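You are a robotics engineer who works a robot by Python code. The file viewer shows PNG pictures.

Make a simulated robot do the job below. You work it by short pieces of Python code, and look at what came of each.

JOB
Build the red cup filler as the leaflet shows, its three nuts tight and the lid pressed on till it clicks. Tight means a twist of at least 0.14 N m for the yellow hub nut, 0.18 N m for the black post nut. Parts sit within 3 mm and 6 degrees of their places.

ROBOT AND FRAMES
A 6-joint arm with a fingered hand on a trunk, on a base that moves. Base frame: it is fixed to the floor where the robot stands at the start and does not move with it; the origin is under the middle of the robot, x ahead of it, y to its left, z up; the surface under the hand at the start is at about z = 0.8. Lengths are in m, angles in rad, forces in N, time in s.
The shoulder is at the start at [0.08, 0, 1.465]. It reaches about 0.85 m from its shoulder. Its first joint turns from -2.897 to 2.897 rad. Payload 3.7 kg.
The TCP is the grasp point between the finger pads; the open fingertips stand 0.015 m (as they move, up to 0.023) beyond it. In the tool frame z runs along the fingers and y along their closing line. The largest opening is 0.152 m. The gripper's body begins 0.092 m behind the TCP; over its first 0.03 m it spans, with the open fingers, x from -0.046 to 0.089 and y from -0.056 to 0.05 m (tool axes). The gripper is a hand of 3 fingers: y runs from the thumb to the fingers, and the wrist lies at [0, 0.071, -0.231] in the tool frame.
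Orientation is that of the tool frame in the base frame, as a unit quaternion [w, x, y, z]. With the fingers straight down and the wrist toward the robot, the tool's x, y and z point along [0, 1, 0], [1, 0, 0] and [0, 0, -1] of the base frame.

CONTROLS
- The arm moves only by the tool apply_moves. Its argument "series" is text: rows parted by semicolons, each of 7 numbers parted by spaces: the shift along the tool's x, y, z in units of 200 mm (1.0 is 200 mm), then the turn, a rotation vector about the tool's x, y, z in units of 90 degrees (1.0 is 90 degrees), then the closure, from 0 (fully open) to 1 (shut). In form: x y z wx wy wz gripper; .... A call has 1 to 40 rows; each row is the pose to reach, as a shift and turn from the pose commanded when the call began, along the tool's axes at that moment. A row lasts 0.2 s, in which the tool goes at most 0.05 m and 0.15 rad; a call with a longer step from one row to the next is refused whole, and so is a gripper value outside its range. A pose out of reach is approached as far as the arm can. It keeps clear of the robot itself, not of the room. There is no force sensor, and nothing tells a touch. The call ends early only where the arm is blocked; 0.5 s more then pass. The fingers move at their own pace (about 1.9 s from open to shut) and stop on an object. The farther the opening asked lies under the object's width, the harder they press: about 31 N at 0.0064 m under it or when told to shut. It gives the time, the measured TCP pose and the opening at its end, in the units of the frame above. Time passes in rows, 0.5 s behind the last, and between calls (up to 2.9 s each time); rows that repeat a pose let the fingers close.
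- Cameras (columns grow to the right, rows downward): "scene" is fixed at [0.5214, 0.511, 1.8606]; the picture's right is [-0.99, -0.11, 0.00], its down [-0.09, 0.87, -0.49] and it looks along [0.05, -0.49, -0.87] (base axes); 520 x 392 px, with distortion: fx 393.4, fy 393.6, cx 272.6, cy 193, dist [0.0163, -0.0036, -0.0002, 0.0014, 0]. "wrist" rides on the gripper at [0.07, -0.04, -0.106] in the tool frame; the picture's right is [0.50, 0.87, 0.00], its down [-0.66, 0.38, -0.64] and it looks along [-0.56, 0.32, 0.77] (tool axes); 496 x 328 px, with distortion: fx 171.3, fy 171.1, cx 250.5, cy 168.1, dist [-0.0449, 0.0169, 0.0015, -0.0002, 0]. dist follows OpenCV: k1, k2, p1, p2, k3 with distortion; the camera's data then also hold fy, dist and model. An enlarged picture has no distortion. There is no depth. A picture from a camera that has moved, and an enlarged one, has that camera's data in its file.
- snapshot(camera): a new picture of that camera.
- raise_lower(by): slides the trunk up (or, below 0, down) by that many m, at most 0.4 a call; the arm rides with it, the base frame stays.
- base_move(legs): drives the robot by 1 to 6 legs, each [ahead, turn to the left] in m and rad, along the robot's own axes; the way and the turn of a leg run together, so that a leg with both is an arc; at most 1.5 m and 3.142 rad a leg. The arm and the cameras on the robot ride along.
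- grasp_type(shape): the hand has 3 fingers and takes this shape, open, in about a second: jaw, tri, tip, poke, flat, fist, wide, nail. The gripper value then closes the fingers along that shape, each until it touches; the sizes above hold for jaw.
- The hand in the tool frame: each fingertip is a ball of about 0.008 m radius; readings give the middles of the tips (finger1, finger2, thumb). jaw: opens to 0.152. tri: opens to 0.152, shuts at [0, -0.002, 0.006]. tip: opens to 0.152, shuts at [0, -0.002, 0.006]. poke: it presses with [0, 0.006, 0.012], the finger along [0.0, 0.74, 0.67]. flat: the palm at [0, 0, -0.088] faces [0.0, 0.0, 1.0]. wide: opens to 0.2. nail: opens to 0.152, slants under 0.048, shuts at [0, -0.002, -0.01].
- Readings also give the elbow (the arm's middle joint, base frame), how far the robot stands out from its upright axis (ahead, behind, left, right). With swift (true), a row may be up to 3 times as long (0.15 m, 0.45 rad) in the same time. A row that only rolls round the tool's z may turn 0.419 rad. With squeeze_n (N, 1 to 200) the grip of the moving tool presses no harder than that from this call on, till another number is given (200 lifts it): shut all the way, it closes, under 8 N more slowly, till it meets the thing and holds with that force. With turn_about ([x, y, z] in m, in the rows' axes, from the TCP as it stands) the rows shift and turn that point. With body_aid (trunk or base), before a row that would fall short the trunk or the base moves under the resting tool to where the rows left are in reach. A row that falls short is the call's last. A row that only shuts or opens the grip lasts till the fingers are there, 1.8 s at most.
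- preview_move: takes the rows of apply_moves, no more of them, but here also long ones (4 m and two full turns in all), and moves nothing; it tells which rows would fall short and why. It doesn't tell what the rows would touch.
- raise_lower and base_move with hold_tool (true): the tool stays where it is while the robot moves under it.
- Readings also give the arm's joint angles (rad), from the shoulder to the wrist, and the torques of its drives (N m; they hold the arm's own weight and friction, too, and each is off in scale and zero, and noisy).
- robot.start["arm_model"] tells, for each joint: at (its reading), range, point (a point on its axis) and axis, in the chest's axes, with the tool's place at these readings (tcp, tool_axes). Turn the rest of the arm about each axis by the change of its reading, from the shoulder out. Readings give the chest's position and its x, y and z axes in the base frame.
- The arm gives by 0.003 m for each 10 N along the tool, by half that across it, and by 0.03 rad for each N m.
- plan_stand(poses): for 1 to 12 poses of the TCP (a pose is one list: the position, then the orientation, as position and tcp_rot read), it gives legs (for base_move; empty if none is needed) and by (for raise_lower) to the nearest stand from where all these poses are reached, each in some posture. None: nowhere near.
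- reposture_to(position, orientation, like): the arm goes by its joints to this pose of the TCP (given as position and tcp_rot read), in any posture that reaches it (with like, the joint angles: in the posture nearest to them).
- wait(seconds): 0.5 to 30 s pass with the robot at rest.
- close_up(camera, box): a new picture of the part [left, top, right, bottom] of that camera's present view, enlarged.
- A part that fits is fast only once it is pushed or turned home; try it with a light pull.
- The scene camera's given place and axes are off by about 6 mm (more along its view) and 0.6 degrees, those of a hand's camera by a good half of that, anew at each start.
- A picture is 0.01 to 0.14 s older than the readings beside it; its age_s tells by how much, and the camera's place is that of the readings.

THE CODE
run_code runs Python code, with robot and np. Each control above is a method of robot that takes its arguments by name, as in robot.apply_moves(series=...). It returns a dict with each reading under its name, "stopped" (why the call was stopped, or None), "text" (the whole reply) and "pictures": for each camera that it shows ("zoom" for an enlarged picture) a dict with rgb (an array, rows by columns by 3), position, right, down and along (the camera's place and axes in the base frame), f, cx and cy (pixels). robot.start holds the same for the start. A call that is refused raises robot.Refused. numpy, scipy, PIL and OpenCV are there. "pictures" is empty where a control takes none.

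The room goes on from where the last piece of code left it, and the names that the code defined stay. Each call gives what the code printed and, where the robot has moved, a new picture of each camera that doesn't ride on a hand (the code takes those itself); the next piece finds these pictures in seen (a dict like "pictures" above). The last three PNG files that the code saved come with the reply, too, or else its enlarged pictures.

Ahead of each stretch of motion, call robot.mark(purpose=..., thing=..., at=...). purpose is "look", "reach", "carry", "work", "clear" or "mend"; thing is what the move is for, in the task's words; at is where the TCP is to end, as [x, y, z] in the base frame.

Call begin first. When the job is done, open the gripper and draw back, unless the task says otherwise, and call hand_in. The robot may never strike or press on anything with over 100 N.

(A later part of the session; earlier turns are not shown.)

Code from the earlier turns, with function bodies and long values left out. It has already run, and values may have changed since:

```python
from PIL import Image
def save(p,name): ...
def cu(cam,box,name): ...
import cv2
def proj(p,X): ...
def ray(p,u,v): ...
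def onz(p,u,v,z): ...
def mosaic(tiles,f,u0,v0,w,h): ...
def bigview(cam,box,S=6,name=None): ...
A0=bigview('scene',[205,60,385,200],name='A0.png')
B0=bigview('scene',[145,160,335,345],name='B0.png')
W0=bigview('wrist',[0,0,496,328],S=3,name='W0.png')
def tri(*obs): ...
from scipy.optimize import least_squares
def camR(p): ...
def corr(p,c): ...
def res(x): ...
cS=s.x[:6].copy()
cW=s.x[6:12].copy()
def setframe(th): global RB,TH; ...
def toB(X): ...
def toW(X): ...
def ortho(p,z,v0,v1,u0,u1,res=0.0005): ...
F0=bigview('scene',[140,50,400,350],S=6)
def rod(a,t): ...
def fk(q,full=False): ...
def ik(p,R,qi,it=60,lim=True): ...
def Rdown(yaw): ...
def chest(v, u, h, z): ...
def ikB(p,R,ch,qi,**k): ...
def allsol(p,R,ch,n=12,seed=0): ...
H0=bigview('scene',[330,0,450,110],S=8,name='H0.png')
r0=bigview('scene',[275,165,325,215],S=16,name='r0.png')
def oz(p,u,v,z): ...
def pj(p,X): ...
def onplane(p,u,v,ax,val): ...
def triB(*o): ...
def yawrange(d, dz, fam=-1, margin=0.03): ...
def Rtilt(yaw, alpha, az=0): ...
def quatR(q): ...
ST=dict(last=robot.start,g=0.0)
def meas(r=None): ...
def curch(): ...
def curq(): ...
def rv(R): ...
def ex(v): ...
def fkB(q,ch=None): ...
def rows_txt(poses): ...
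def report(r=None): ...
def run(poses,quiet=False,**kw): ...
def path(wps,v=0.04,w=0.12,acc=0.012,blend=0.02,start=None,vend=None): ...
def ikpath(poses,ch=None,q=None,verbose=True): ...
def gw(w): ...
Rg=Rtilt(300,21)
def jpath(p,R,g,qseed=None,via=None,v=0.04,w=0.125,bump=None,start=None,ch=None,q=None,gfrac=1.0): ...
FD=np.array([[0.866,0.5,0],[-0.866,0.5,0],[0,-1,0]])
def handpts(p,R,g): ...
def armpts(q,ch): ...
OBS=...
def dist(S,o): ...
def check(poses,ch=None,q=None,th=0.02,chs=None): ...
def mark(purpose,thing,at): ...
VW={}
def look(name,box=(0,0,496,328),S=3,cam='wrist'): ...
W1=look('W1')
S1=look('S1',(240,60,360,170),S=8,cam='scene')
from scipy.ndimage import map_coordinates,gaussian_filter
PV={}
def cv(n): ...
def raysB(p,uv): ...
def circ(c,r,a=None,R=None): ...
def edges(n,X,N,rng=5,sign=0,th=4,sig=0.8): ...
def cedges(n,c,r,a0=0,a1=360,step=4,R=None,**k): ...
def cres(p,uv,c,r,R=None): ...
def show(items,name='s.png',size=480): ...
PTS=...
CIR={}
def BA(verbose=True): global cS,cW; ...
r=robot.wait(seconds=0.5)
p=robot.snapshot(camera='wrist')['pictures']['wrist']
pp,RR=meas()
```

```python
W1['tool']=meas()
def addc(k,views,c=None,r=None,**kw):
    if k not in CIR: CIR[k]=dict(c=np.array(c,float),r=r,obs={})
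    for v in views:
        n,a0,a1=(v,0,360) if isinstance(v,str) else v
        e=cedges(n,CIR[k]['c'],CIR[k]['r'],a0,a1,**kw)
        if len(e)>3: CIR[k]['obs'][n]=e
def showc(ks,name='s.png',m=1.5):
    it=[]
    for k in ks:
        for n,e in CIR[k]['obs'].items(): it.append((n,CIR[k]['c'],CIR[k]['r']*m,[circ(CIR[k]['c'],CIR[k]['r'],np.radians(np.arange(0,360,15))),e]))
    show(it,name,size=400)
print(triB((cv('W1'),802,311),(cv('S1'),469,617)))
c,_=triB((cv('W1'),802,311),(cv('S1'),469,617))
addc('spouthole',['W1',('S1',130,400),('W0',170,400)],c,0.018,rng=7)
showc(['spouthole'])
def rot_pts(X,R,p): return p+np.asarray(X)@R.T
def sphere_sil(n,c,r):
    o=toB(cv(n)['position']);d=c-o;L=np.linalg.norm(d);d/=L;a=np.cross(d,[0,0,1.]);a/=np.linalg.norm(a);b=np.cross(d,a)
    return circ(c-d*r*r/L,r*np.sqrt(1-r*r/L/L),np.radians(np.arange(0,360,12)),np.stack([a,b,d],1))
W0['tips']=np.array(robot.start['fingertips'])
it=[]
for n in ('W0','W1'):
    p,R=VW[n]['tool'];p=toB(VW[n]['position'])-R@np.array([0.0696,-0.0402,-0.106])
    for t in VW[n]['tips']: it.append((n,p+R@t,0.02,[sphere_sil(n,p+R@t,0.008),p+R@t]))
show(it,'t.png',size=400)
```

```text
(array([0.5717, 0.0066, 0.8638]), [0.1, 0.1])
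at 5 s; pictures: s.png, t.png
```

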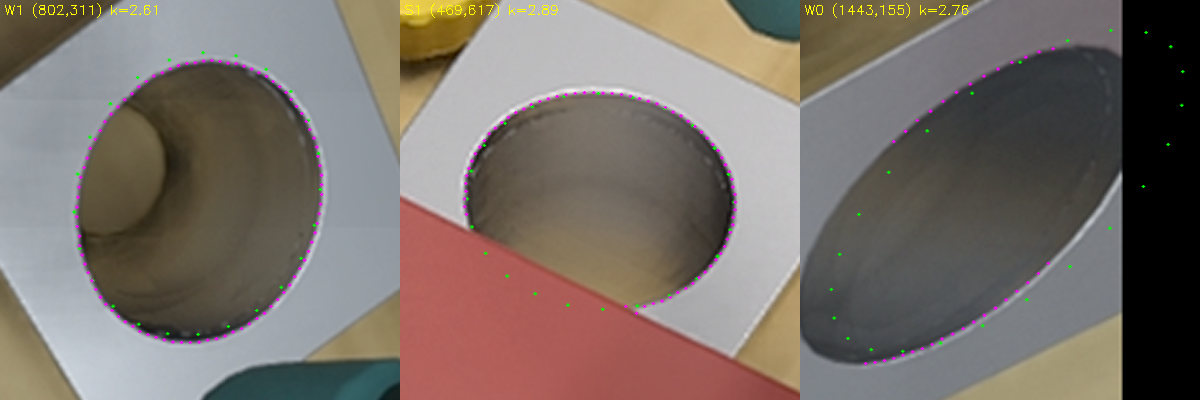

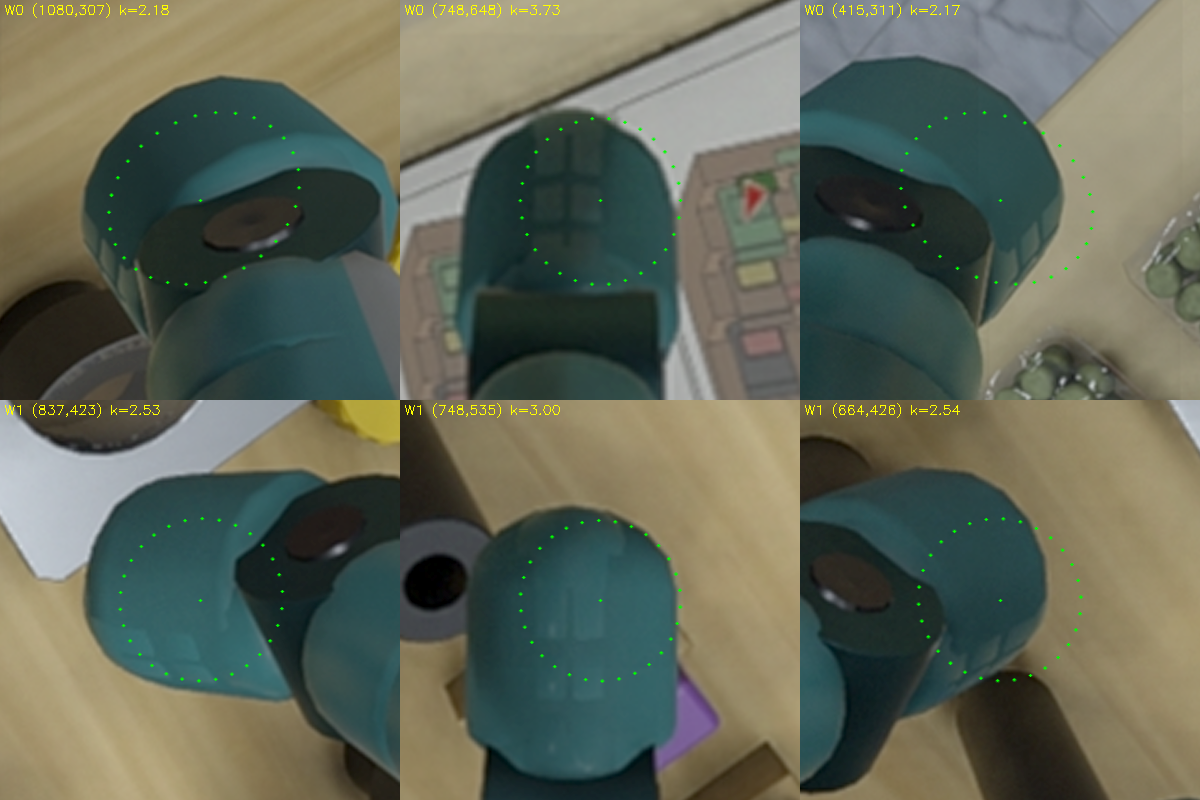

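```python
PTS['spc']=[('W1',802,311),('S1',469,617)]
del CIR['spouthole']['obs']['W0']
c,_=triB((cv('W1'),1116,227),(cv('S1'),192,378));addc('bridgehole',['W1','S1'],c,0.018,rng=5)
c,_=triB((cv('W1'),923,326),(cv('S1'),400,521));addc('ynuthole',['W1','S1','W0'],c,0.005,rng=4,step=10)
c,_=triB((cv('W1'),692,528),(cv('A0'),739,466));addc('sphole',['W1','A0','W0'],c,0.0045,rng=5,step=10)
c,_=triB((cv('W1'),628,634),(cv('S1'),917,663));addc('bnL',['W1','S1'],c,0.004,rng=4,step=10)
c,_=triB((cv('W0'),892,82),(cv('S1'),918,562));addc('bnR',['W0','S1'],c,0.004,rng=4,step=10)
c,_=triB((cv('W0'),1376,406),(cv('S1'),56,546));addc('bh1',['W0','S1'],c,0.0045,rng=4,step=10)
c,_=triB((cv('W1'),1133,392),(cv('S1'),319,219));addc('bh2',['W1','S1'],c,0.0045,rng=4,step=10)
PTS['spcorner']=[('W1',779,415),('W0',1342,130),('S1',563,598)]
PTS['spcornerFR']=[('W0',1338,264),('S1',441,541)]
del PTS['spc']
BA()
for k in CIR: addc(k,[n for n in CIR[k]['obs'] if not (k=='spouthole' and n=='S1')],rng=3,step=6)
addc('spouthole',[('W0',170,400)],rng=10)
BA()
showc(['spouthole','bridgehole','ynuthole'])
```

```text
cS [ -5.5345   1.0382   0.8863 -15.4935   4.3833  -1.753 ] +- [3.2 3.6 4.7 2.8 2.1 3.9]
cW [-0.4182  0.4876 -0.3414  4.5372  5.6454 -0.2728] +- [1.3 1.7 2.6 2.1 3.2 3.7]
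W0 [-0.02 -0.03  0.03  0.05 -0.14  0.29]
W1 [ 0.01  0.04 -0.04  0.32  0.6  -0.32]
traycorner [ 0.3958 -0.2002  0.8051] [[0.4, 0.1], [0.2, 0.2]]
tablecorner [ 0.3765 -0.2099  0.7949] [[-0.2, -0.0], [-0.1, -0.1]]
bnutR [ 0.4403 -0.1452  0.8187] [[0.8, 0.4], [0.4, 0.4]]
ynut [ 0.6339 -0.0521  0.8184] [[-0.4, -0.3], [0.3, 0.8], [-1.1, 0.2]]
bh1 [0.7499 0.0311 0.8165] [[0.3, 0.7], [0.1, 0.8]]
bh2 [ 0.7488 -0.1818  0.8152] [[-0.4, 0.1], [0.2, 0.4], [-0.4, 0.4]]
spacerR [ 0.4917 -0.04    0.8623] [[-0.6, 0.1], [-0.3, -0.8], [1.2, 0.1]]
bnutL [ 0.4191 -0.0981  0.818 ] [[-0.1, 0.3], [0.2, 0.3]]
tray2 [0.6984 0.0487 0.8023] [[-0.7, -2.4], [-1.6, -0.2]]
bp [0.4535 0.0793 0.8041] [[-3.7, 0.5], [-0.5, 1.9]]
spcorner [ 0.5447 -0.0222  0.8604] [[-3.2, 1.1], [0.9, 6.0], [0.0, 1.0]]
spcornerFR [ 0.5996 -0.0221  0.8602] [[0.2, 0.9], [0.5, 0.7]]
spouthole [0.5724 0.0044 0.86  ] 36.69 {'W1': (90, 0.15), 'S1': (68, 0.12)}
bridgehole [ 0.7492 -0.0748  0.816 ] 36.82 {'W1': (89, 0.15), 'S1': (86, 0.24)}
ynuthole [ 0.6336 -0.0522  0.8181] 10.59 {'W1': (36, 0.1), 'S1': (36, 0.14), 'W0': (36, 0.14)}
sphole [ 0.4914 -0.0401  0.8626] 8.96 {'W1': (36, 0.13), 'A0': (36, 0.09), 'W0': (11, 0.11)}
bnL [ 0.4189 -0.0987  0.8177] 8.53 {'W1': (36, 0.11), 'S1': (36, 0.1)}
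bnR [ 0.4401 -0.1453  0.8181] 8.69 {'W0': (36, 0.08), 'S1': (36, 0.07)}
bh1 [0.7502 0.0311 0.8159] 9.05 {'W0': (36, 0.12), 'S1': (36, 0.1)}
bh2 [ 0.7485 -0.181   0.8155] 9.04 {'W1': (36, 0.18), 'S1': (36, 0.15)}
cS [ -5.9521   1.7684   1.313  -14.6096   4.558   -0.7511] +- [3.1 3.5 4.7 2.6 1.9 3.8]
cW [-0.5831  0.0992 -0.775   2.5872  6.7476  0.2871] +- [1.2 1.6 2.6 1.9 3.  3.6]
W0 [-0.03 -0.05  0.06 -0.24 -0.02  0.01]
W1 [ 0.02  0.05 -0.08  0.47  0.54  0.01]
traycorner [ 0.3959 -0.2001  0.8053] [[0.3, 0.1], [0.2, 0.1]]
tablecorner [ 0.3766 -0.2098  0.795 ] [[-0.3, -0.1], [-0.2, -0.1]]
bnutR [ 0.4404 -0.1451  0.8189] [[0.7, 0.4], [0.4, 0.4]]
ynut [ 0.6338 -0.0519  0.8191] [[-0.4, -0.2], [0.3, 0.9], [-1.1, 0.3]]
bh1 [0.7497 0.0312 0.8175] [[0.3, 0.7], [0.1, 0.9]]
bh2 [ 0.7485 -0.1815  0.8164] [[-0.4, 0.0], [0.2, 0.2], [-0.3, 0.4]]
spacerR [ 0.4917 -0.0398  0.8626] [[-0.5, 0.4], [-0.2, -0.6], [1.1, 0.2]]
bnutL [ 0.4191 -0.0978  0.8185] [[-0.1, 0.2], [0.2, 0.2]]
tray2 [0.6984 0.0486 0.8028] [[-0.7, -2.2], [-1.5, -0.2]]
bp [0.4538 0.0795 0.8044] [[-3.7, 0.5], [-0.5, 2.0]]
spcorner [ 0.5448 -0.022   0.8608] [[-3.2, 1.3], [0.9, 6.4], [-0.1, 1.1]]
spcornerFR [ 0.5995 -0.022   0.8607] [[0.3, 1.1], [0.6, 0.9]]
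spouthole [0.5723 0.005  0.8613] 36.48 {'W1': (60, 0.14), 'S1': (68, 0.18), 'W0': (58, 0.2)}
bridgehole [ 0.7493 -0.075   0.8165] 37.02 {'W1': (60, 0.09), 'S1': (60, 0.15)}
ynuthole [ 0.6335 -0.052   0.8188] 10.59 {'W1': (60, 0.09), 'S1': (60, 0.14), 'W0': (60, 0.1)}
sphole [ 0.4914 -0.0401  0.8628] 8.97 {'W1': (60, 0.1), 'A0': (60, 0.16), 'W0': (33, 0.1)}
bnL [ 0.419  -0.0984  0.8182] 8.54 {'W1': (60, 0.13), 'S1': (60, 0.12)}
bnR [ 0.4402 -0.1452  0.8183] 8.7 {'W0': (60, 0.08), 'S1': (60, 0.09)}
bh1 [0.75   0.0313 0.8169] 9.05 {'W0': (60, 0.11), 'S1': (60, 0.12)}
bh2 [ 0.7482 -0.1807  0.8166] 9.03 {'W1': (60, 0.16), 'S1': (60, 0.14)}
at 5 s; pictures: s.png
```

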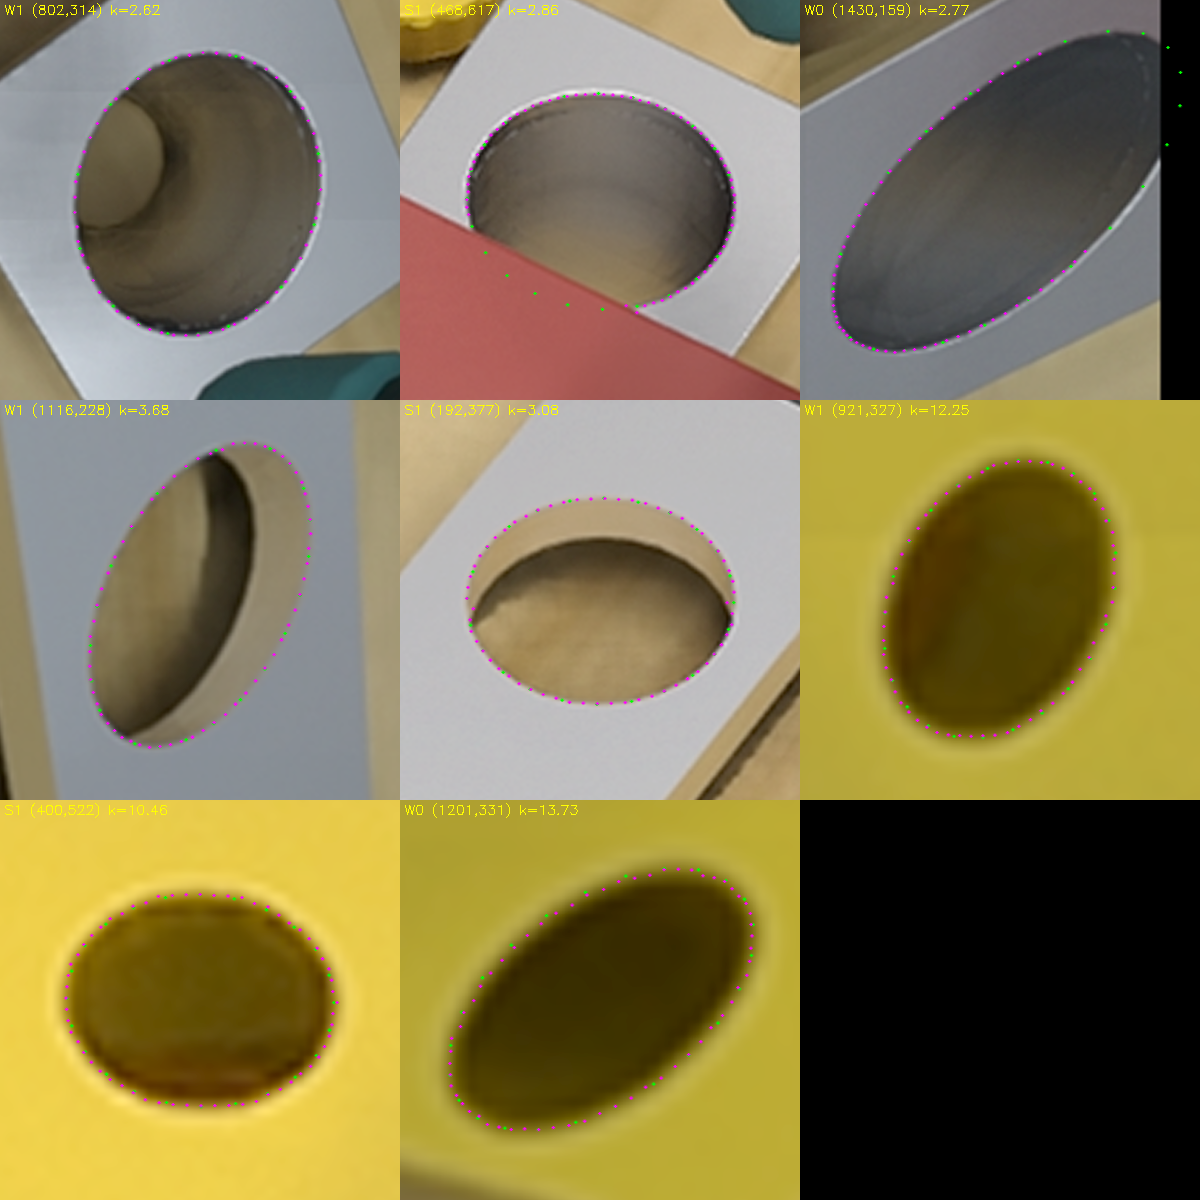

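```python
MN=np.array([0.0696,-0.0402,-0.106])
al_=np.array([-0.5568,0.3214,0.7660]);al_/=np.linalg.norm(al_);ri_=np.array([0.5,0.8660,0]);ri_-=al_*(ri_@al_);ri_/=np.linalg.norm(ri_)
MR=np.stack([ri_,np.cross(al_,ri_),al_],1)
def retool(p):
    if 'given' not in p: p['given']=p['position'].copy()
    Rc=camR(p);U,_,Vt=np.linalg.svd(Rc);Rt=RB.T@(U@Vt)@MR.T
    p['tool']=(p['tool'][0],Rt);p['position']=toW(p['tool'][0]+Rt@MN)
retool(W0);retool(W1)
def look(name,box=(0,0,496,328),S=3,cam='wrist',out=True):
    p=bigview(cam,list(box),S=S,name=name+'.png' if out else None);p['tool']=meas();p['cmd']=(ST['p'].copy(),ST['R'].copy());p['cam']=cam;p['tips']=np.array(ST['last']['fingertips']);VW[name]=p
    if cam=='wrist': retool(p)
    return p
show([('W0',(307,440),70),('W0',(1144,448),70),('W0',(354,313),45),('W0',(1105,318),45),('W1',(437,455),70),('W1',(1006,460),70),('W1',(604,420),35),('W1',(888,397),35),('W1',(738,620),130)],size=400)
```

```text
at 5 s; pictures: s.png
```

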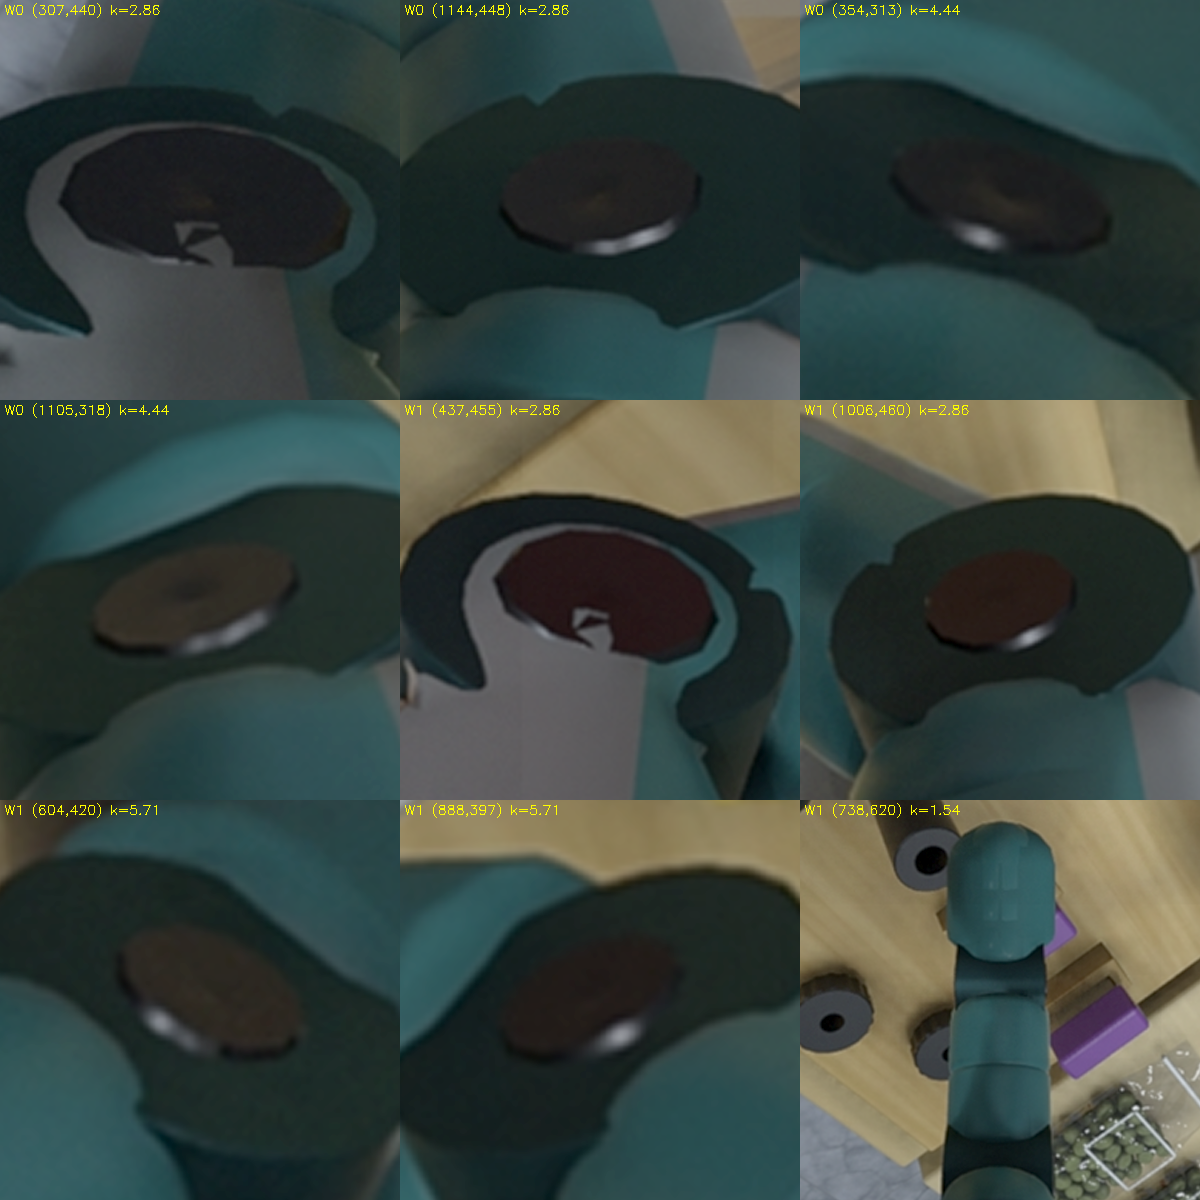

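```python
TOBS=[]
def capobs(n,i,uv,sx=2,sy=4):
    t=VW[n]['tips'][i]+0.002*FD[i];TOBS.append((t,np.array(uv,float),np.array([sx,sy]),VW[n]['f'],VW[n]['cx'],VW[n]['cy']))
capobs('W1',0,(832,414),3);capobs('W1',2,(643,414),3);capobs('W1',1,(738.5,539),1);capobs('W0',1,(739.5,652),1)
def toolproj(c,t,f,cx,cy):
    X=(MR@ex(c[3:])).T@(t-MN-MR@c[:3]);return np.array([f*X[0]/X[2]+cx,f*X[1]/X[2]+cy])
PVS=[0.0007,0.0015]
def BA(verbose=True,only=None):
    global cS,cW
    names=list(PTS);cn=list(CIR)
    wv=sorted({o[0] for k in names for o in PTS[k] if VW[o[0]]['cam']=='wrist'}|{n for k in cn for n in CIR[k]['obs'] if VW[n]['cam']=='wrist'})
    X0=[triB(*[(cv(n),u,v) for n,u,v in PTS[k]])[0] for k in names]
    x0=np.r_[cS,cW,np.concatenate([PV.get(n,np.zeros(6)) for n in wv]),np.ravel(X0),np.ravel([[*CIR[k]['c'],CIR[k]['r']] for k in cn])]
    a=12+6*len(wv);b=a+3*len(names);cache={}
    def res(x):
        cam={}
        def C(n):
            if n not in cam:
                c=x[:6] if VW[n]['cam']=='scene' else x[6:12]+x[12+6*wv.index(n):18+6*wv.index(n)]
                key=(n,c.tobytes())
                if key not in cache: cache[key]=corr(VW[n],c)
                cam[n]=(cache[key],key)
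            return cam[n]
        r=[x[:3]/0.005,x[3:6]/0.008,x[6:9]/0.003,x[9:12]/0.005,x[12:a]/np.tile([PVS[0]]*3+[PVS[1]]*3,len(wv))]
        for t,uv,sg,f,cx,cy in TOBS: r.append((toolproj(x[6:12],t,f,cx,cy)-uv)/sg)
        for i,k in enumerate(names):
            for n,u,v in PTS[k]: r.append((pj(C(n)[0],x[a+3*i:a+3*i+3])[0]-[u,v])/2)
        for i,k in enumerate(cn):
            c=x[b+4*i:b+4*i+4]
            if 'r0' in CIR[k]: r.append([(c[3]-CIR[k]['r0'])/0.0001])
            for n,uv in CIR[k]['obs'].items():
                cm,key=C(n);key=(key,k,c.tobytes())
                if key not in cache: cache[key]=cres(cm,uv,c[:3],c[3])/0.5*np.sqrt(min(1,8/len(uv)))
                r.append(cache[key])
        return np.concatenate(r)
    s=least_squares(res,x0,x_scale=1e-3,loss='soft_l1',f_scale=2,max_nfev=15)
    x=s.x;cS=x[:6].copy();cW=x[6:12].copy()
    for i,n in enumerate(wv): PV[n]=x[12+6*i:18+6*i].copy()
    for i,k in enumerate(cn): CIR[k]['c']=x[b+4*i:b+4*i+3].copy();CIR[k]['r']=x[b+4*i+3]
    sd=np.sqrt(np.diag(np.linalg.inv(s.jac.T@s.jac)))
    if verbose:
        print('cost',s.cost,'cS',cS*1000,'+-',(sd[:6]*1000).round(1));print('cW',cW*1000,'+-',(sd[6:12]*1000).round(1))
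        for n in wv: print(n,(PV[n]*1000).round(2))
        print('tool obs',[(toolproj(cW,t,f,cx,cy)-uv).round(1).tolist() for t,uv,sg,f,cx,cy in TOBS])
        for k in (only or cn): print(k,CIR[k]['c'],round(CIR[k]['r']*2000,2),{n:(len(uv),round(float(np.median(np.abs(cres(cv(n),uv,CIR[k]['c'],CIR[k]['r'])))),2)) for n,uv in CIR[k]['obs'].items()})
for k in ('spcorner','bp','tray2','bnutR','ynut','bh1','bh2','spacerR','bnutL'): del PTS[k]
BA()
def toolray(n,u,v):
    p=VW[n];return MN+MR@cW[:3],MR@ex(cW[3:])@np.array([(u-p['cx'])/p['f'],(v-p['cy'])/p['f'],1])
for n,i,uvs in [('W0',0,[(1144,447),(1104,317)]),('W0',2,[(309,440),(354,312)]),('W1',0,[(1006,459),(887,396)]),('W1',2,[(439,454),(605,418)])]:
    nn=np.cross(FD[i],[0,0,1.]);nn*=np.sign(nn@MN)
    for uv,off in zip(uvs,(0.0115,0.0095)):
        o,d=toolray(n,*uv);X=o+d*(off-o@nn)/(d@nn);print(n,i,'r,z',round(X@FD[i],4),round(X[2],4),'tip',round(VW[n]['tips'][i]@FD[i],4))
for uv in [(702,296),(706,285),(826,194),(838,196),(779,415),(892,333)]: print(oz(cv('W1'),*uv,CIR['spouthole']['c'][2]))
```

```text
cost 21.677478393119078 cS [ -3.7981  -0.0488   6.9729 -13.7216   3.641   -4.1334] +- [2.7 3.2 4.6 2.7 1.9 3.2]
cW [ 2.2918  1.2607 -1.4338  2.6446  8.6534 -2.2123] +- [0.5 0.7 1.6 1.9 2.9 3.1]
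W0 [-0.51 -0.34 -0.1  -0.17 -0.14 -0.14]
W1 [ 0.33 -0.31 -0.34  0.77  0.66 -0.19]
tool obs [[0.7, 4.4], [3.8, 6.0], [-0.2, -0.7], [-0.2, -3.7]]
spouthole [0.5724 0.0052 0.8656] 36.21 {'W1': (60, 0.16), 'S1': (68, 0.18), 'W0': (58, 0.22)}
bridgehole [ 0.7483 -0.0736  0.8212] 36.74 {'W1': (60, 0.09), 'S1': (60, 0.13)}
ynuthole [ 0.6333 -0.0512  0.8234] 10.52 {'W1': (60, 0.07), 'S1': (60, 0.14), 'W0': (60, 0.13)}
sphole [ 0.4923 -0.0398  0.8671] 8.9 {'W1': (60, 0.11), 'A0': (60, 0.15), 'W0': (33, 0.1)}
bnL [ 0.4206 -0.098   0.8229] 8.48 {'W1': (60, 0.1), 'S1': (60, 0.1)}
bnR [ 0.4418 -0.1443  0.8232] 8.63 {'W0': (60, 0.08), 'S1': (60, 0.08)}
bh1 [0.7487 0.0318 0.8214] 8.98 {'W0': (60, 0.11), 'S1': (60, 0.12)}
bh2 [ 0.7475 -0.1785  0.8214] 8.97 {'W1': (60, 0.16), 'S1': (60, 0.14)}
W0 0 r,z 0.0681 -0.0528 tip 0.0835
W0 0 r,z 0.0802 -0.0182 tip 0.0835
W0 2 r,z 0.0685 -0.0521 tip 0.0837
W0 2 r,z 0.0808 -0.0187 tip 0.0837
W1 0 r,z 0.0537 -0.0451 tip 0.0256
W1 0 r,z 0.0418 -0.0112 tip 0.0256
W1 2 r,z 0.0557 -0.0457 tip 0.0246
W1 2 r,z 0.0364 -0.0159 tip 0.0246
[0.5454 0.0305 0.8656]
[0.5484 0.0325 0.8656]
[0.5971 0.033  0.8656]
[0.6005 0.0303 0.8656]
[ 0.5465 -0.0218  0.8656]
[ 0.6    -0.0222  0.8656]
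at 5 s; pictures: none, as the robot has not moved
```

```python
H0['cam']='scene';H0['tool']=W0['tool'];H0['tips']=W0['tips'];VW['H0']=H0;S1['tool']=W1['tool']
it=[]
for n in ('H0','S1','W1'):
    p,R=VW[n]['tool']
    for t in VW[n]['tips']: it.append((n,p+R@t,0.02,[sphere_sil(n,p+R@t,0.008),p+R@t]))
show(it,'t.png',size=400)
```

```text
at 5 s; pictures: t.png
```

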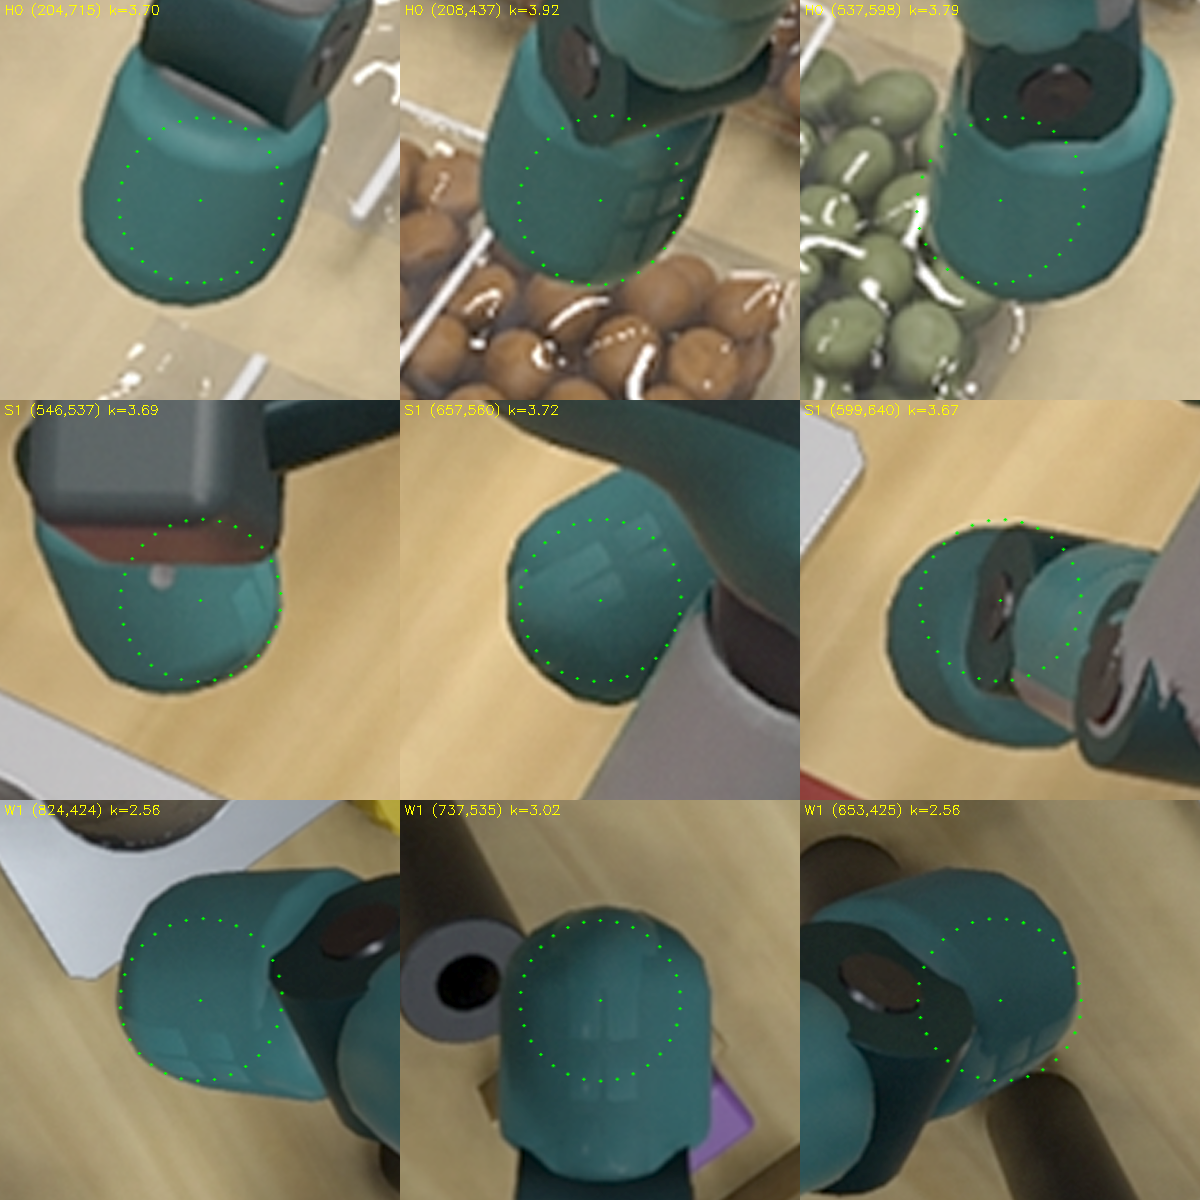

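```python
def ledges(n,a,b,N,num=20,**k):
    X=np.linspace(a,b,num);return edges(n,X,np.tile(np.array(N,float),(num,1)),**k)
def fitline(n,a,b,N,**k):
    e=ledges(n,np.array(a),np.array(b),N,**k);X=np.array([oz(cv(n),*q,a[2]) for q in e])
    ax=int(np.argmax(np.abs(N[:2])));o=1-ax
    for it in range(3):
        c=np.polyfit(X[:,o]-X[:,o].mean(),X[:,ax],1);r=np.abs(np.polyval(c,X[:,o]-X[:,o].mean())-X[:,ax]);X=X[r<=max(2.5*np.median(r),1e-4)]
    return round(c[1],4),round(np.degrees(c[0])*(1 if ax==1 else -1),2),len(X)
z=CIR['spouthole']['c'][2]
print('front',fitline('W1',(0.5445,-0.018,z),(0.5445,0.028,z),(-1,0,0)),'back',fitline('W1',(0.6003,-0.014,z),(0.6003,0.028,z),(1,0,0)),'left',fitline('W1',(0.55,0.033,z),(0.595,0.033,z),(0,1,0)),'right',fitline('S1',(0.55,-0.0228,z),(0.595,-0.0228,z),(0,-1,0)))
def handpts(p,R,g):
    rho=0.008+0.076*(1-g);S=[];t=(rho-0.025)/0.059
    for i,d in enumerate(FD):
        dj=(0.0418+t*0.0384,-0.0112-t*0.007) if i<2 else (0.0364+t*0.0444,-0.0159-t*0.003)
        ch_=[(rho+0.002,0.0055),dj,(0.055+t*0.013,-0.0455-t*0.007),(0.036,-0.092)]
        for (a,b),(c,e) in zip(ch_[:-1],ch_[1:]):
            for s_ in (0,0.33,0.66): S.append([*(d*(a+(c-a)*s_)+[0,0,b+(e-b)*s_]),0.0102 if b>0 else 0.012])
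    for z in (-0.105,-0.125):
        for a in np.arange(0,360,45): S.append([0.036*np.cos(np.radians(a)),0.036*np.sin(np.radians(a)),z,0.014])
    S+=[[0.075,-0.041,-0.113,0.016],[0.05,-0.03,-0.125,0.015],[0,0.01,-0.155,0.035],[0,0.035,-0.188,0.04]]
    S=np.array(S);S[:,:3]=p+S[:,:3]@R.T;return S
print('spacer L',triB((cv('S1'),640,722),(cv('W1'),592,378)),oz(cv('S1'),640,722,0.867))
for k,o in list(OBS.items()):
    if o[0]=='b' and k!='wall': OBS[k]=('b',list(np.array(o[1])+[0,0.001,0.005]),list(np.array(o[2])+[0,0.001,0.005]))
    if o[0]=='c': OBS[k]=('c',o[1],o[2],o[3]+0.004,o[4]+0.004)
OBS['sp1']=('c',[0.4923,-0.0398],0.0105,0.8,0.867);OBS['sp2']=('c',oz(cv('S1'),640,722,0.867)[:2],0.0105,0.8,0.867)
pg=np.array([0.5424,0.0052,0.867])
ps=path([(pg+[-0.004,0,0.02],Rg,None,0.02),(pg+[0.0005,0,0.0008],Rg,None,0.008)],blend=0.01);Q=check(ps)
```

```text
front (np.float64(0.5446), np.float64(0.0), 20) back (np.float64(0.6002), np.float64(0.23), 20) left (np.float64(0.033), np.float64(-0.08), 20) right (np.float64(-0.0225), np.float64(-0.43), 19)
spacer L (array([0.4953, 0.0279, 0.8767]), [7.9, 7.9]) [0.4919 0.0153 0.867 ]
rows 6 ik err 0.0 limit margin 0.203 max step 0.1 end q [ 0.65  0.44  0.    0.97  0.57 -1.58  0.68]
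  near: {'deck': (np.float64(13.6), 1, 'fing'), 'sp1': (np.float64(5.5), 5, 'fing'), 'sp2': (np.float64(14.6), 5, 'fing')}
at 5 s; pictures: none, as the robot has not moved
```

```python
run(ps)
W2=look('W2',(160,70,340,200),S=6)
S2=look('S2',(280,110,345,160),S=10,cam='scene')
```

```text
t 6.4 tcp [0.5431 0.0046 0.8672] err mm [ 0.2223 -0.6002 -0.6   ] rot err deg [ 0.06 -0.13 -0.02] w 0.0331 stop None
  q [0.644, 0.436, 0.0, 0.979, 0.571, -1.576, 0.681] tau [0.63, 9.69, 0.11, 2.27, 0.3, -0.01, -0.17] chest [0.     0.0004 1.4655] tips [[0.0221, 0.0129, 0.006], [-0.0224, 0.0125, 0.0053], [-0.0004, -0.0246, 0.0061]]
at 6 s; pictures: scene, W2.png, S2.png
```

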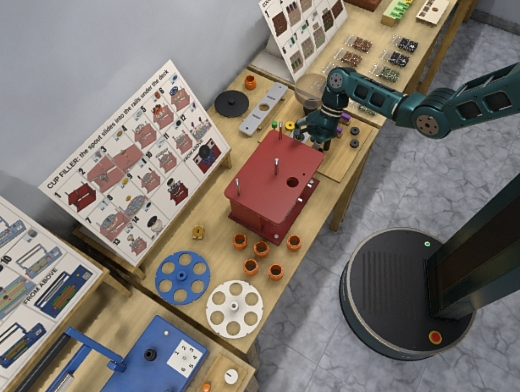

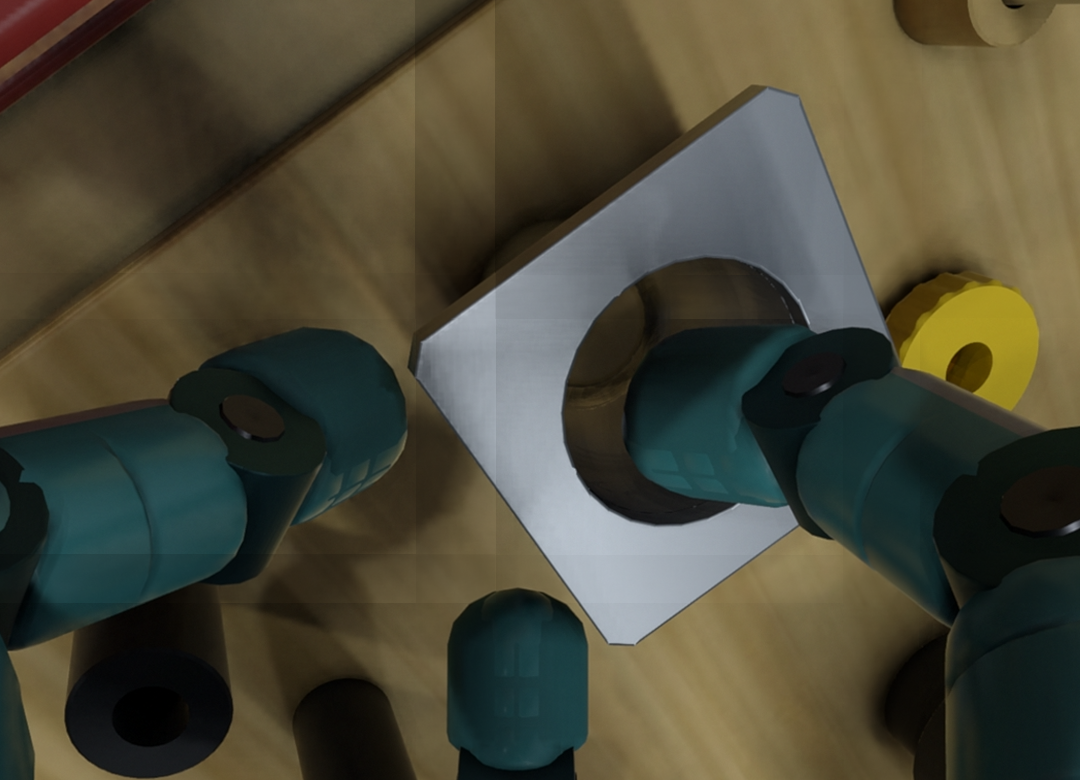

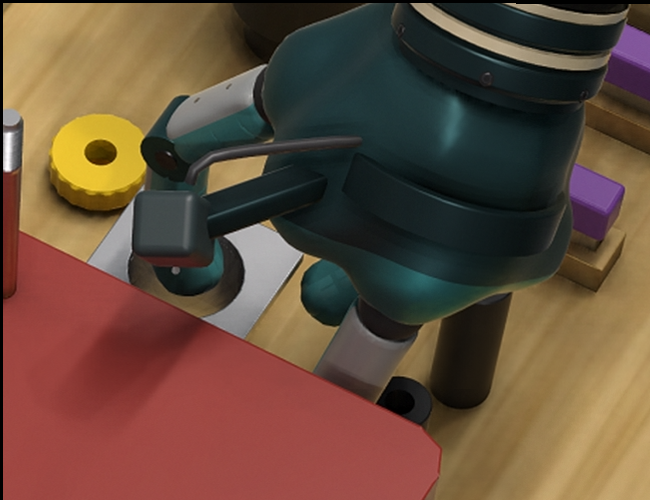

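```python
addc('spouthole',[('W2',5,250)],rng=10);addc('ynuthole',[('W2',-40,200)],rng=10)
c=oz(cv('W2'),150,717,0.867);addc('spholeL',['W2'],c,0.0045,rng=6);addc('spholeL',['S1'],rng=6)
addc('ynuthole',['S2'],rng=4)
BA(only=['spouthole','ynuthole','spholeL'])
def fitpose(views,segs,p0,R0_,rngs=(10,5,3),prior=(0.01,0.1),name=None,free=None,size=600,half=0.045,th=4):
    """segs: list of (X,N,[views],sign) in the part's frame"""
    p,R=np.array(p0,float),R0_
    for rng in rngs:
        obs=[]
        for sg in segs:
            X,N=sg[:2]
            for n in (sg[2] if len(sg)>2 and sg[2] else views):
                e=edges(n,p+X@R.T,N@R.T,rng=rng,sign=sg[3] if len(sg)>3 else 0,th=th)
                if len(e): obs.append((n,cv(n),X,e))
        def f(x):
            pp=p+x[:3];RR=ex(x[3:])@R;r=[]
            for n,c,X,e in obs:
                U=pj(c,pp+X@RR.T);T=np.gradient(U,axis=0);T/=np.linalg.norm(T,axis=1)[:,None]
                j=np.argmin(((e[:,None]-U[None])**2).sum(2),1);d=e-U[j];r.append(d[:,0]*T[j,1]-d[:,1]*T[j,0])
            pr=np.array(prior,float);pr=np.repeat(pr,3) if len(pr)==2 else pr
            return np.concatenate(r+[np.r_[pp-p0,rv(RR@R0_.T)]/pr])
        s=least_squares(f,np.zeros(6),x_scale=1e-3,loss='cauchy',f_scale=1.0);p=p+s.x[:3];R=ex(s.x[3:])@R
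    print('fit',p,'rot deg',np.degrees(rv(R)).round(2),'med res',round(float(np.median(np.abs(s.fun[:-6]))),2),'n',len(s.fun)-6)
    if name: show([(n,p,half,[p+X[::2]@R.T for m,c,X,e in obs if m==n]+[e for m,c,X,e in obs if m==n]) for n in views],name,size=size)
    return p,R
def Lseg(a,b,N,views=None,sign=0,num=30): return (np.linspace(a,b,num),np.tile(np.array(N,float),(num,1)),views,sign)
def Cseg(c,r,a0=0,a1=360,views=None,sign=0,step=3):
    X=circ(c,r,np.radians(np.arange(a0,a1,step)));return (X,(X-np.array(c))/r,views,sign)
h=0.0278
def spoutsegs(a0=5,a1=250): return [Lseg((-h,-0.023,0),(-h,0.023,0),(-1,0,0)),Lseg((-0.023,h,0),(0.023,h,0),(0,1,0)),Lseg((h,-0.008,0),(h,0.023,0),(1,0,0)),Lseg((-0.023,-h,0),(0,-h,0),(0,-1,0)),Cseg((0,0,0),0.0181,a0,a1)]
p,R=fitpose(['W2'],spoutsegs(),CIR['spouthole']['c'],np.eye(3),name='s.png')
print('flange lower edge',onplane(cv('W2'),600,188,1,p[1]+h),onplane(cv('W2'),745,90,1,p[1]+h))
tp,tR=W2['tool'];print('tips',tp+W2['tips']@tR.T)
```

```text
cost 51.9428608662007 cS [ -2.6366  -1.7747   7.8496 -14.726    3.0168  -3.8929] +- [2.6 3.  4.3 2.4 1.8 3.1]
cW [ 2.0969  1.3163 -1.5176  3.069   9.8859 -1.4084] +- [0.5 0.7 1.6 1.7 2.6 2.9]
W0 [-0.54 -0.34  0.    0.05 -0.41 -0.29]
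W1 [ 0.46  0.14 -0.24  0.89 -0.07 -1.03]
W2 [-0.17 -0.47 -0.2  -0.29  1.03  1.07]
tool obs [[0.7, 4.4], [3.9, 6.1], [-0.2, -0.6], [-0.2, -3.7]]
spouthole [0.5721 0.005  0.8662] 36.2 {'W1': (60, 0.11), 'S1': (68, 0.16), 'W0': (58, 0.21), 'W2': (62, 0.25)}
ynuthole [ 0.633  -0.0512  0.824 ] 10.49 {'W1': (60, 0.06), 'S1': (60, 0.15), 'W0': (60, 0.1), 'W2': (60, 0.27), 'S2': (90, 0.25)}
spholeL [0.4922 0.0147 0.8669] 9.17 {'W2': (41, 0.08), 'S1': (89, 0.15)}
fit [0.5723 0.0046 0.8655] rot deg [-0.34 -0.68  0.1 ] med res 0.47 n 197
flange lower edge [0.5762 0.0324 0.859 ] [0.5965 0.0324 0.8616]
tips [[ 0.5692  0.0044  0.8708]
 [ 0.5327 -0.0174  0.8575]
 [ 0.5336  0.0257  0.857 ]]
at 6 s; pictures: s.png
```

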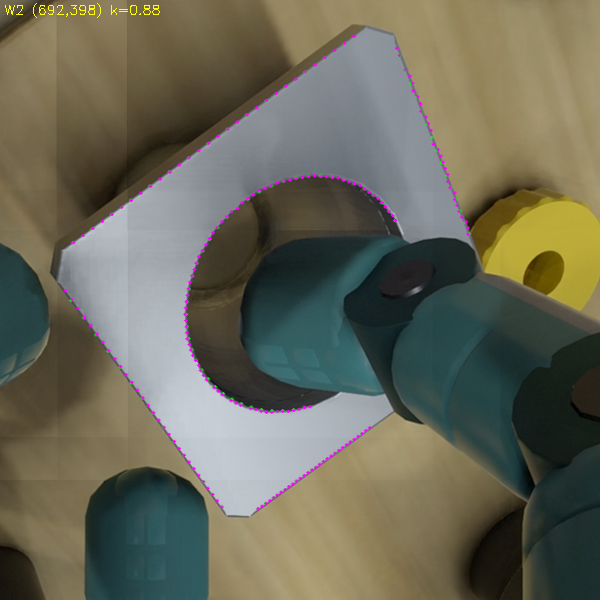

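```python
def grip(g,n=1,**kw): return run([(ST['p'],ST['R'],g)]*n,**kw)
grip(1.0,squeeze_n=15)
W3=look('W3',(160,70,340,200),S=6)
ps_,Rs_=fitpose(['W3'],spoutsegs(),p,R,rngs=(15,8,4),name='s.png')
```

```text
t 7.7 tcp [0.543  0.0043 0.8671] err mm [ 0.1249 -0.8657 -0.7   ] rot err deg [ 0.08 -0.13 -0.13] w 0.0028 stop None
  q [0.646, 0.436, 0.0, 0.979, 0.571, -1.576, 0.681] tau [0.45, 9.79, 0.19, 2.93, 0.33, -0.08, -0.12] chest [0.0001 0.0004 1.4655] tips [[0.0166, 0.0101, 0.0068], [-0.0085, 0.0058, 0.0071], [-0.0004, -0.0088, 0.0064]]
fit [0.5743 0.004  0.8665] rot deg [ 0.56  1.86 -0.23] med res 0.46 n 183
at 8 s; pictures: scene, W3.png, s.png
```

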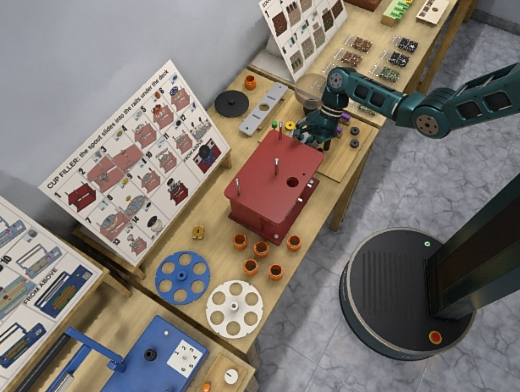

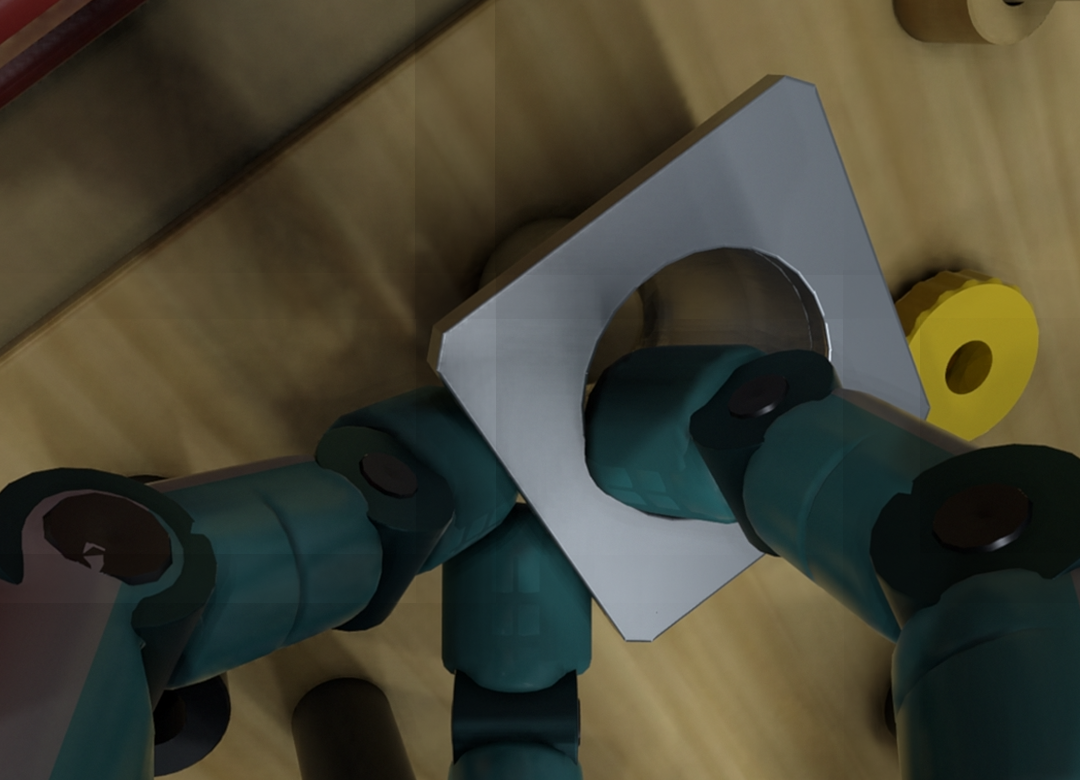

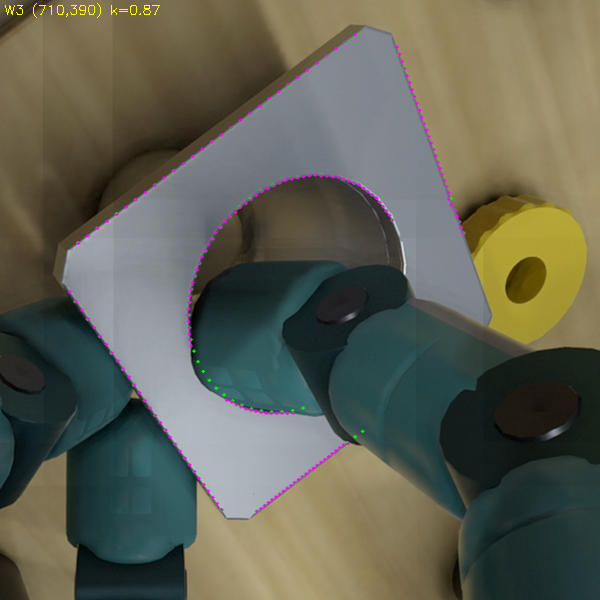

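```python
def inhand(n,p,R):
    tp,tR=VW[n]['tool'];return tR.T@(p-tp),tR.T@R
def outhand(n,ih):
    tp,tR=VW[n]['tool'];return tp+tR@ih[0],tR@ih[1]
ih=inhand('W3',ps_,Rs_)
mark('carry','spout',[0.41,0.2,0.934])
run(path([(ST['p']+[-0.002,0,0.02],None,None,0.008)]))
W4=look('W4',(160,70,340,200),S=6)
def spoutsegs(a0=-10,a1=160): return [Lseg((-h,-0.023,0),(-h,0.023,0),(-1,0,0)),Lseg((-0.023,h,0),(0.023,h,0),(0,1,0)),Lseg((h,-0.018,0),(h,0.023,0),(1,0,0)),Lseg((-0.023,-h,0),(-0.004,-h,0),(0,-1,0)),Cseg((0,0,0),0.0181,a0,a1)]
ps_,Rs_=fitpose(['W4'],spoutsegs(),*outhand('W4',ih),rngs=(20,10,4),name='s.png')
ih2=inhand('W4',ps_,Rs_);print(ih[0],ih2[0])
```

```text
t 8.7 tcp [0.5406 0.0044 0.8874] err mm [-0.3337 -0.7917 -0.4   ] rot err deg [ 0.08 -0.13 -0.13] w 0.005 stop None
  q [0.644, 0.408, 0.0, 1.103, 0.572, -1.658, 0.735] tau [0.69, 9.4, 0.01, 3.19, 0.34, -0.05, -0.2] chest [-0.0001  0.0004  1.4655] tips [[0.0115, 0.0073, 0.005], [-0.0052, 0.0031, 0.0051], [-0.0002, -0.0062, 0.0048]]
fit [0.5696 0.0035 0.8892] rot deg [ 0.99  1.03 -1.91] med res 0.18 n 60
[0.025  0.0147 0.0117] [0.0236 0.0145 0.0088]
at 9 s; pictures: scene, W4.png, s.png
```

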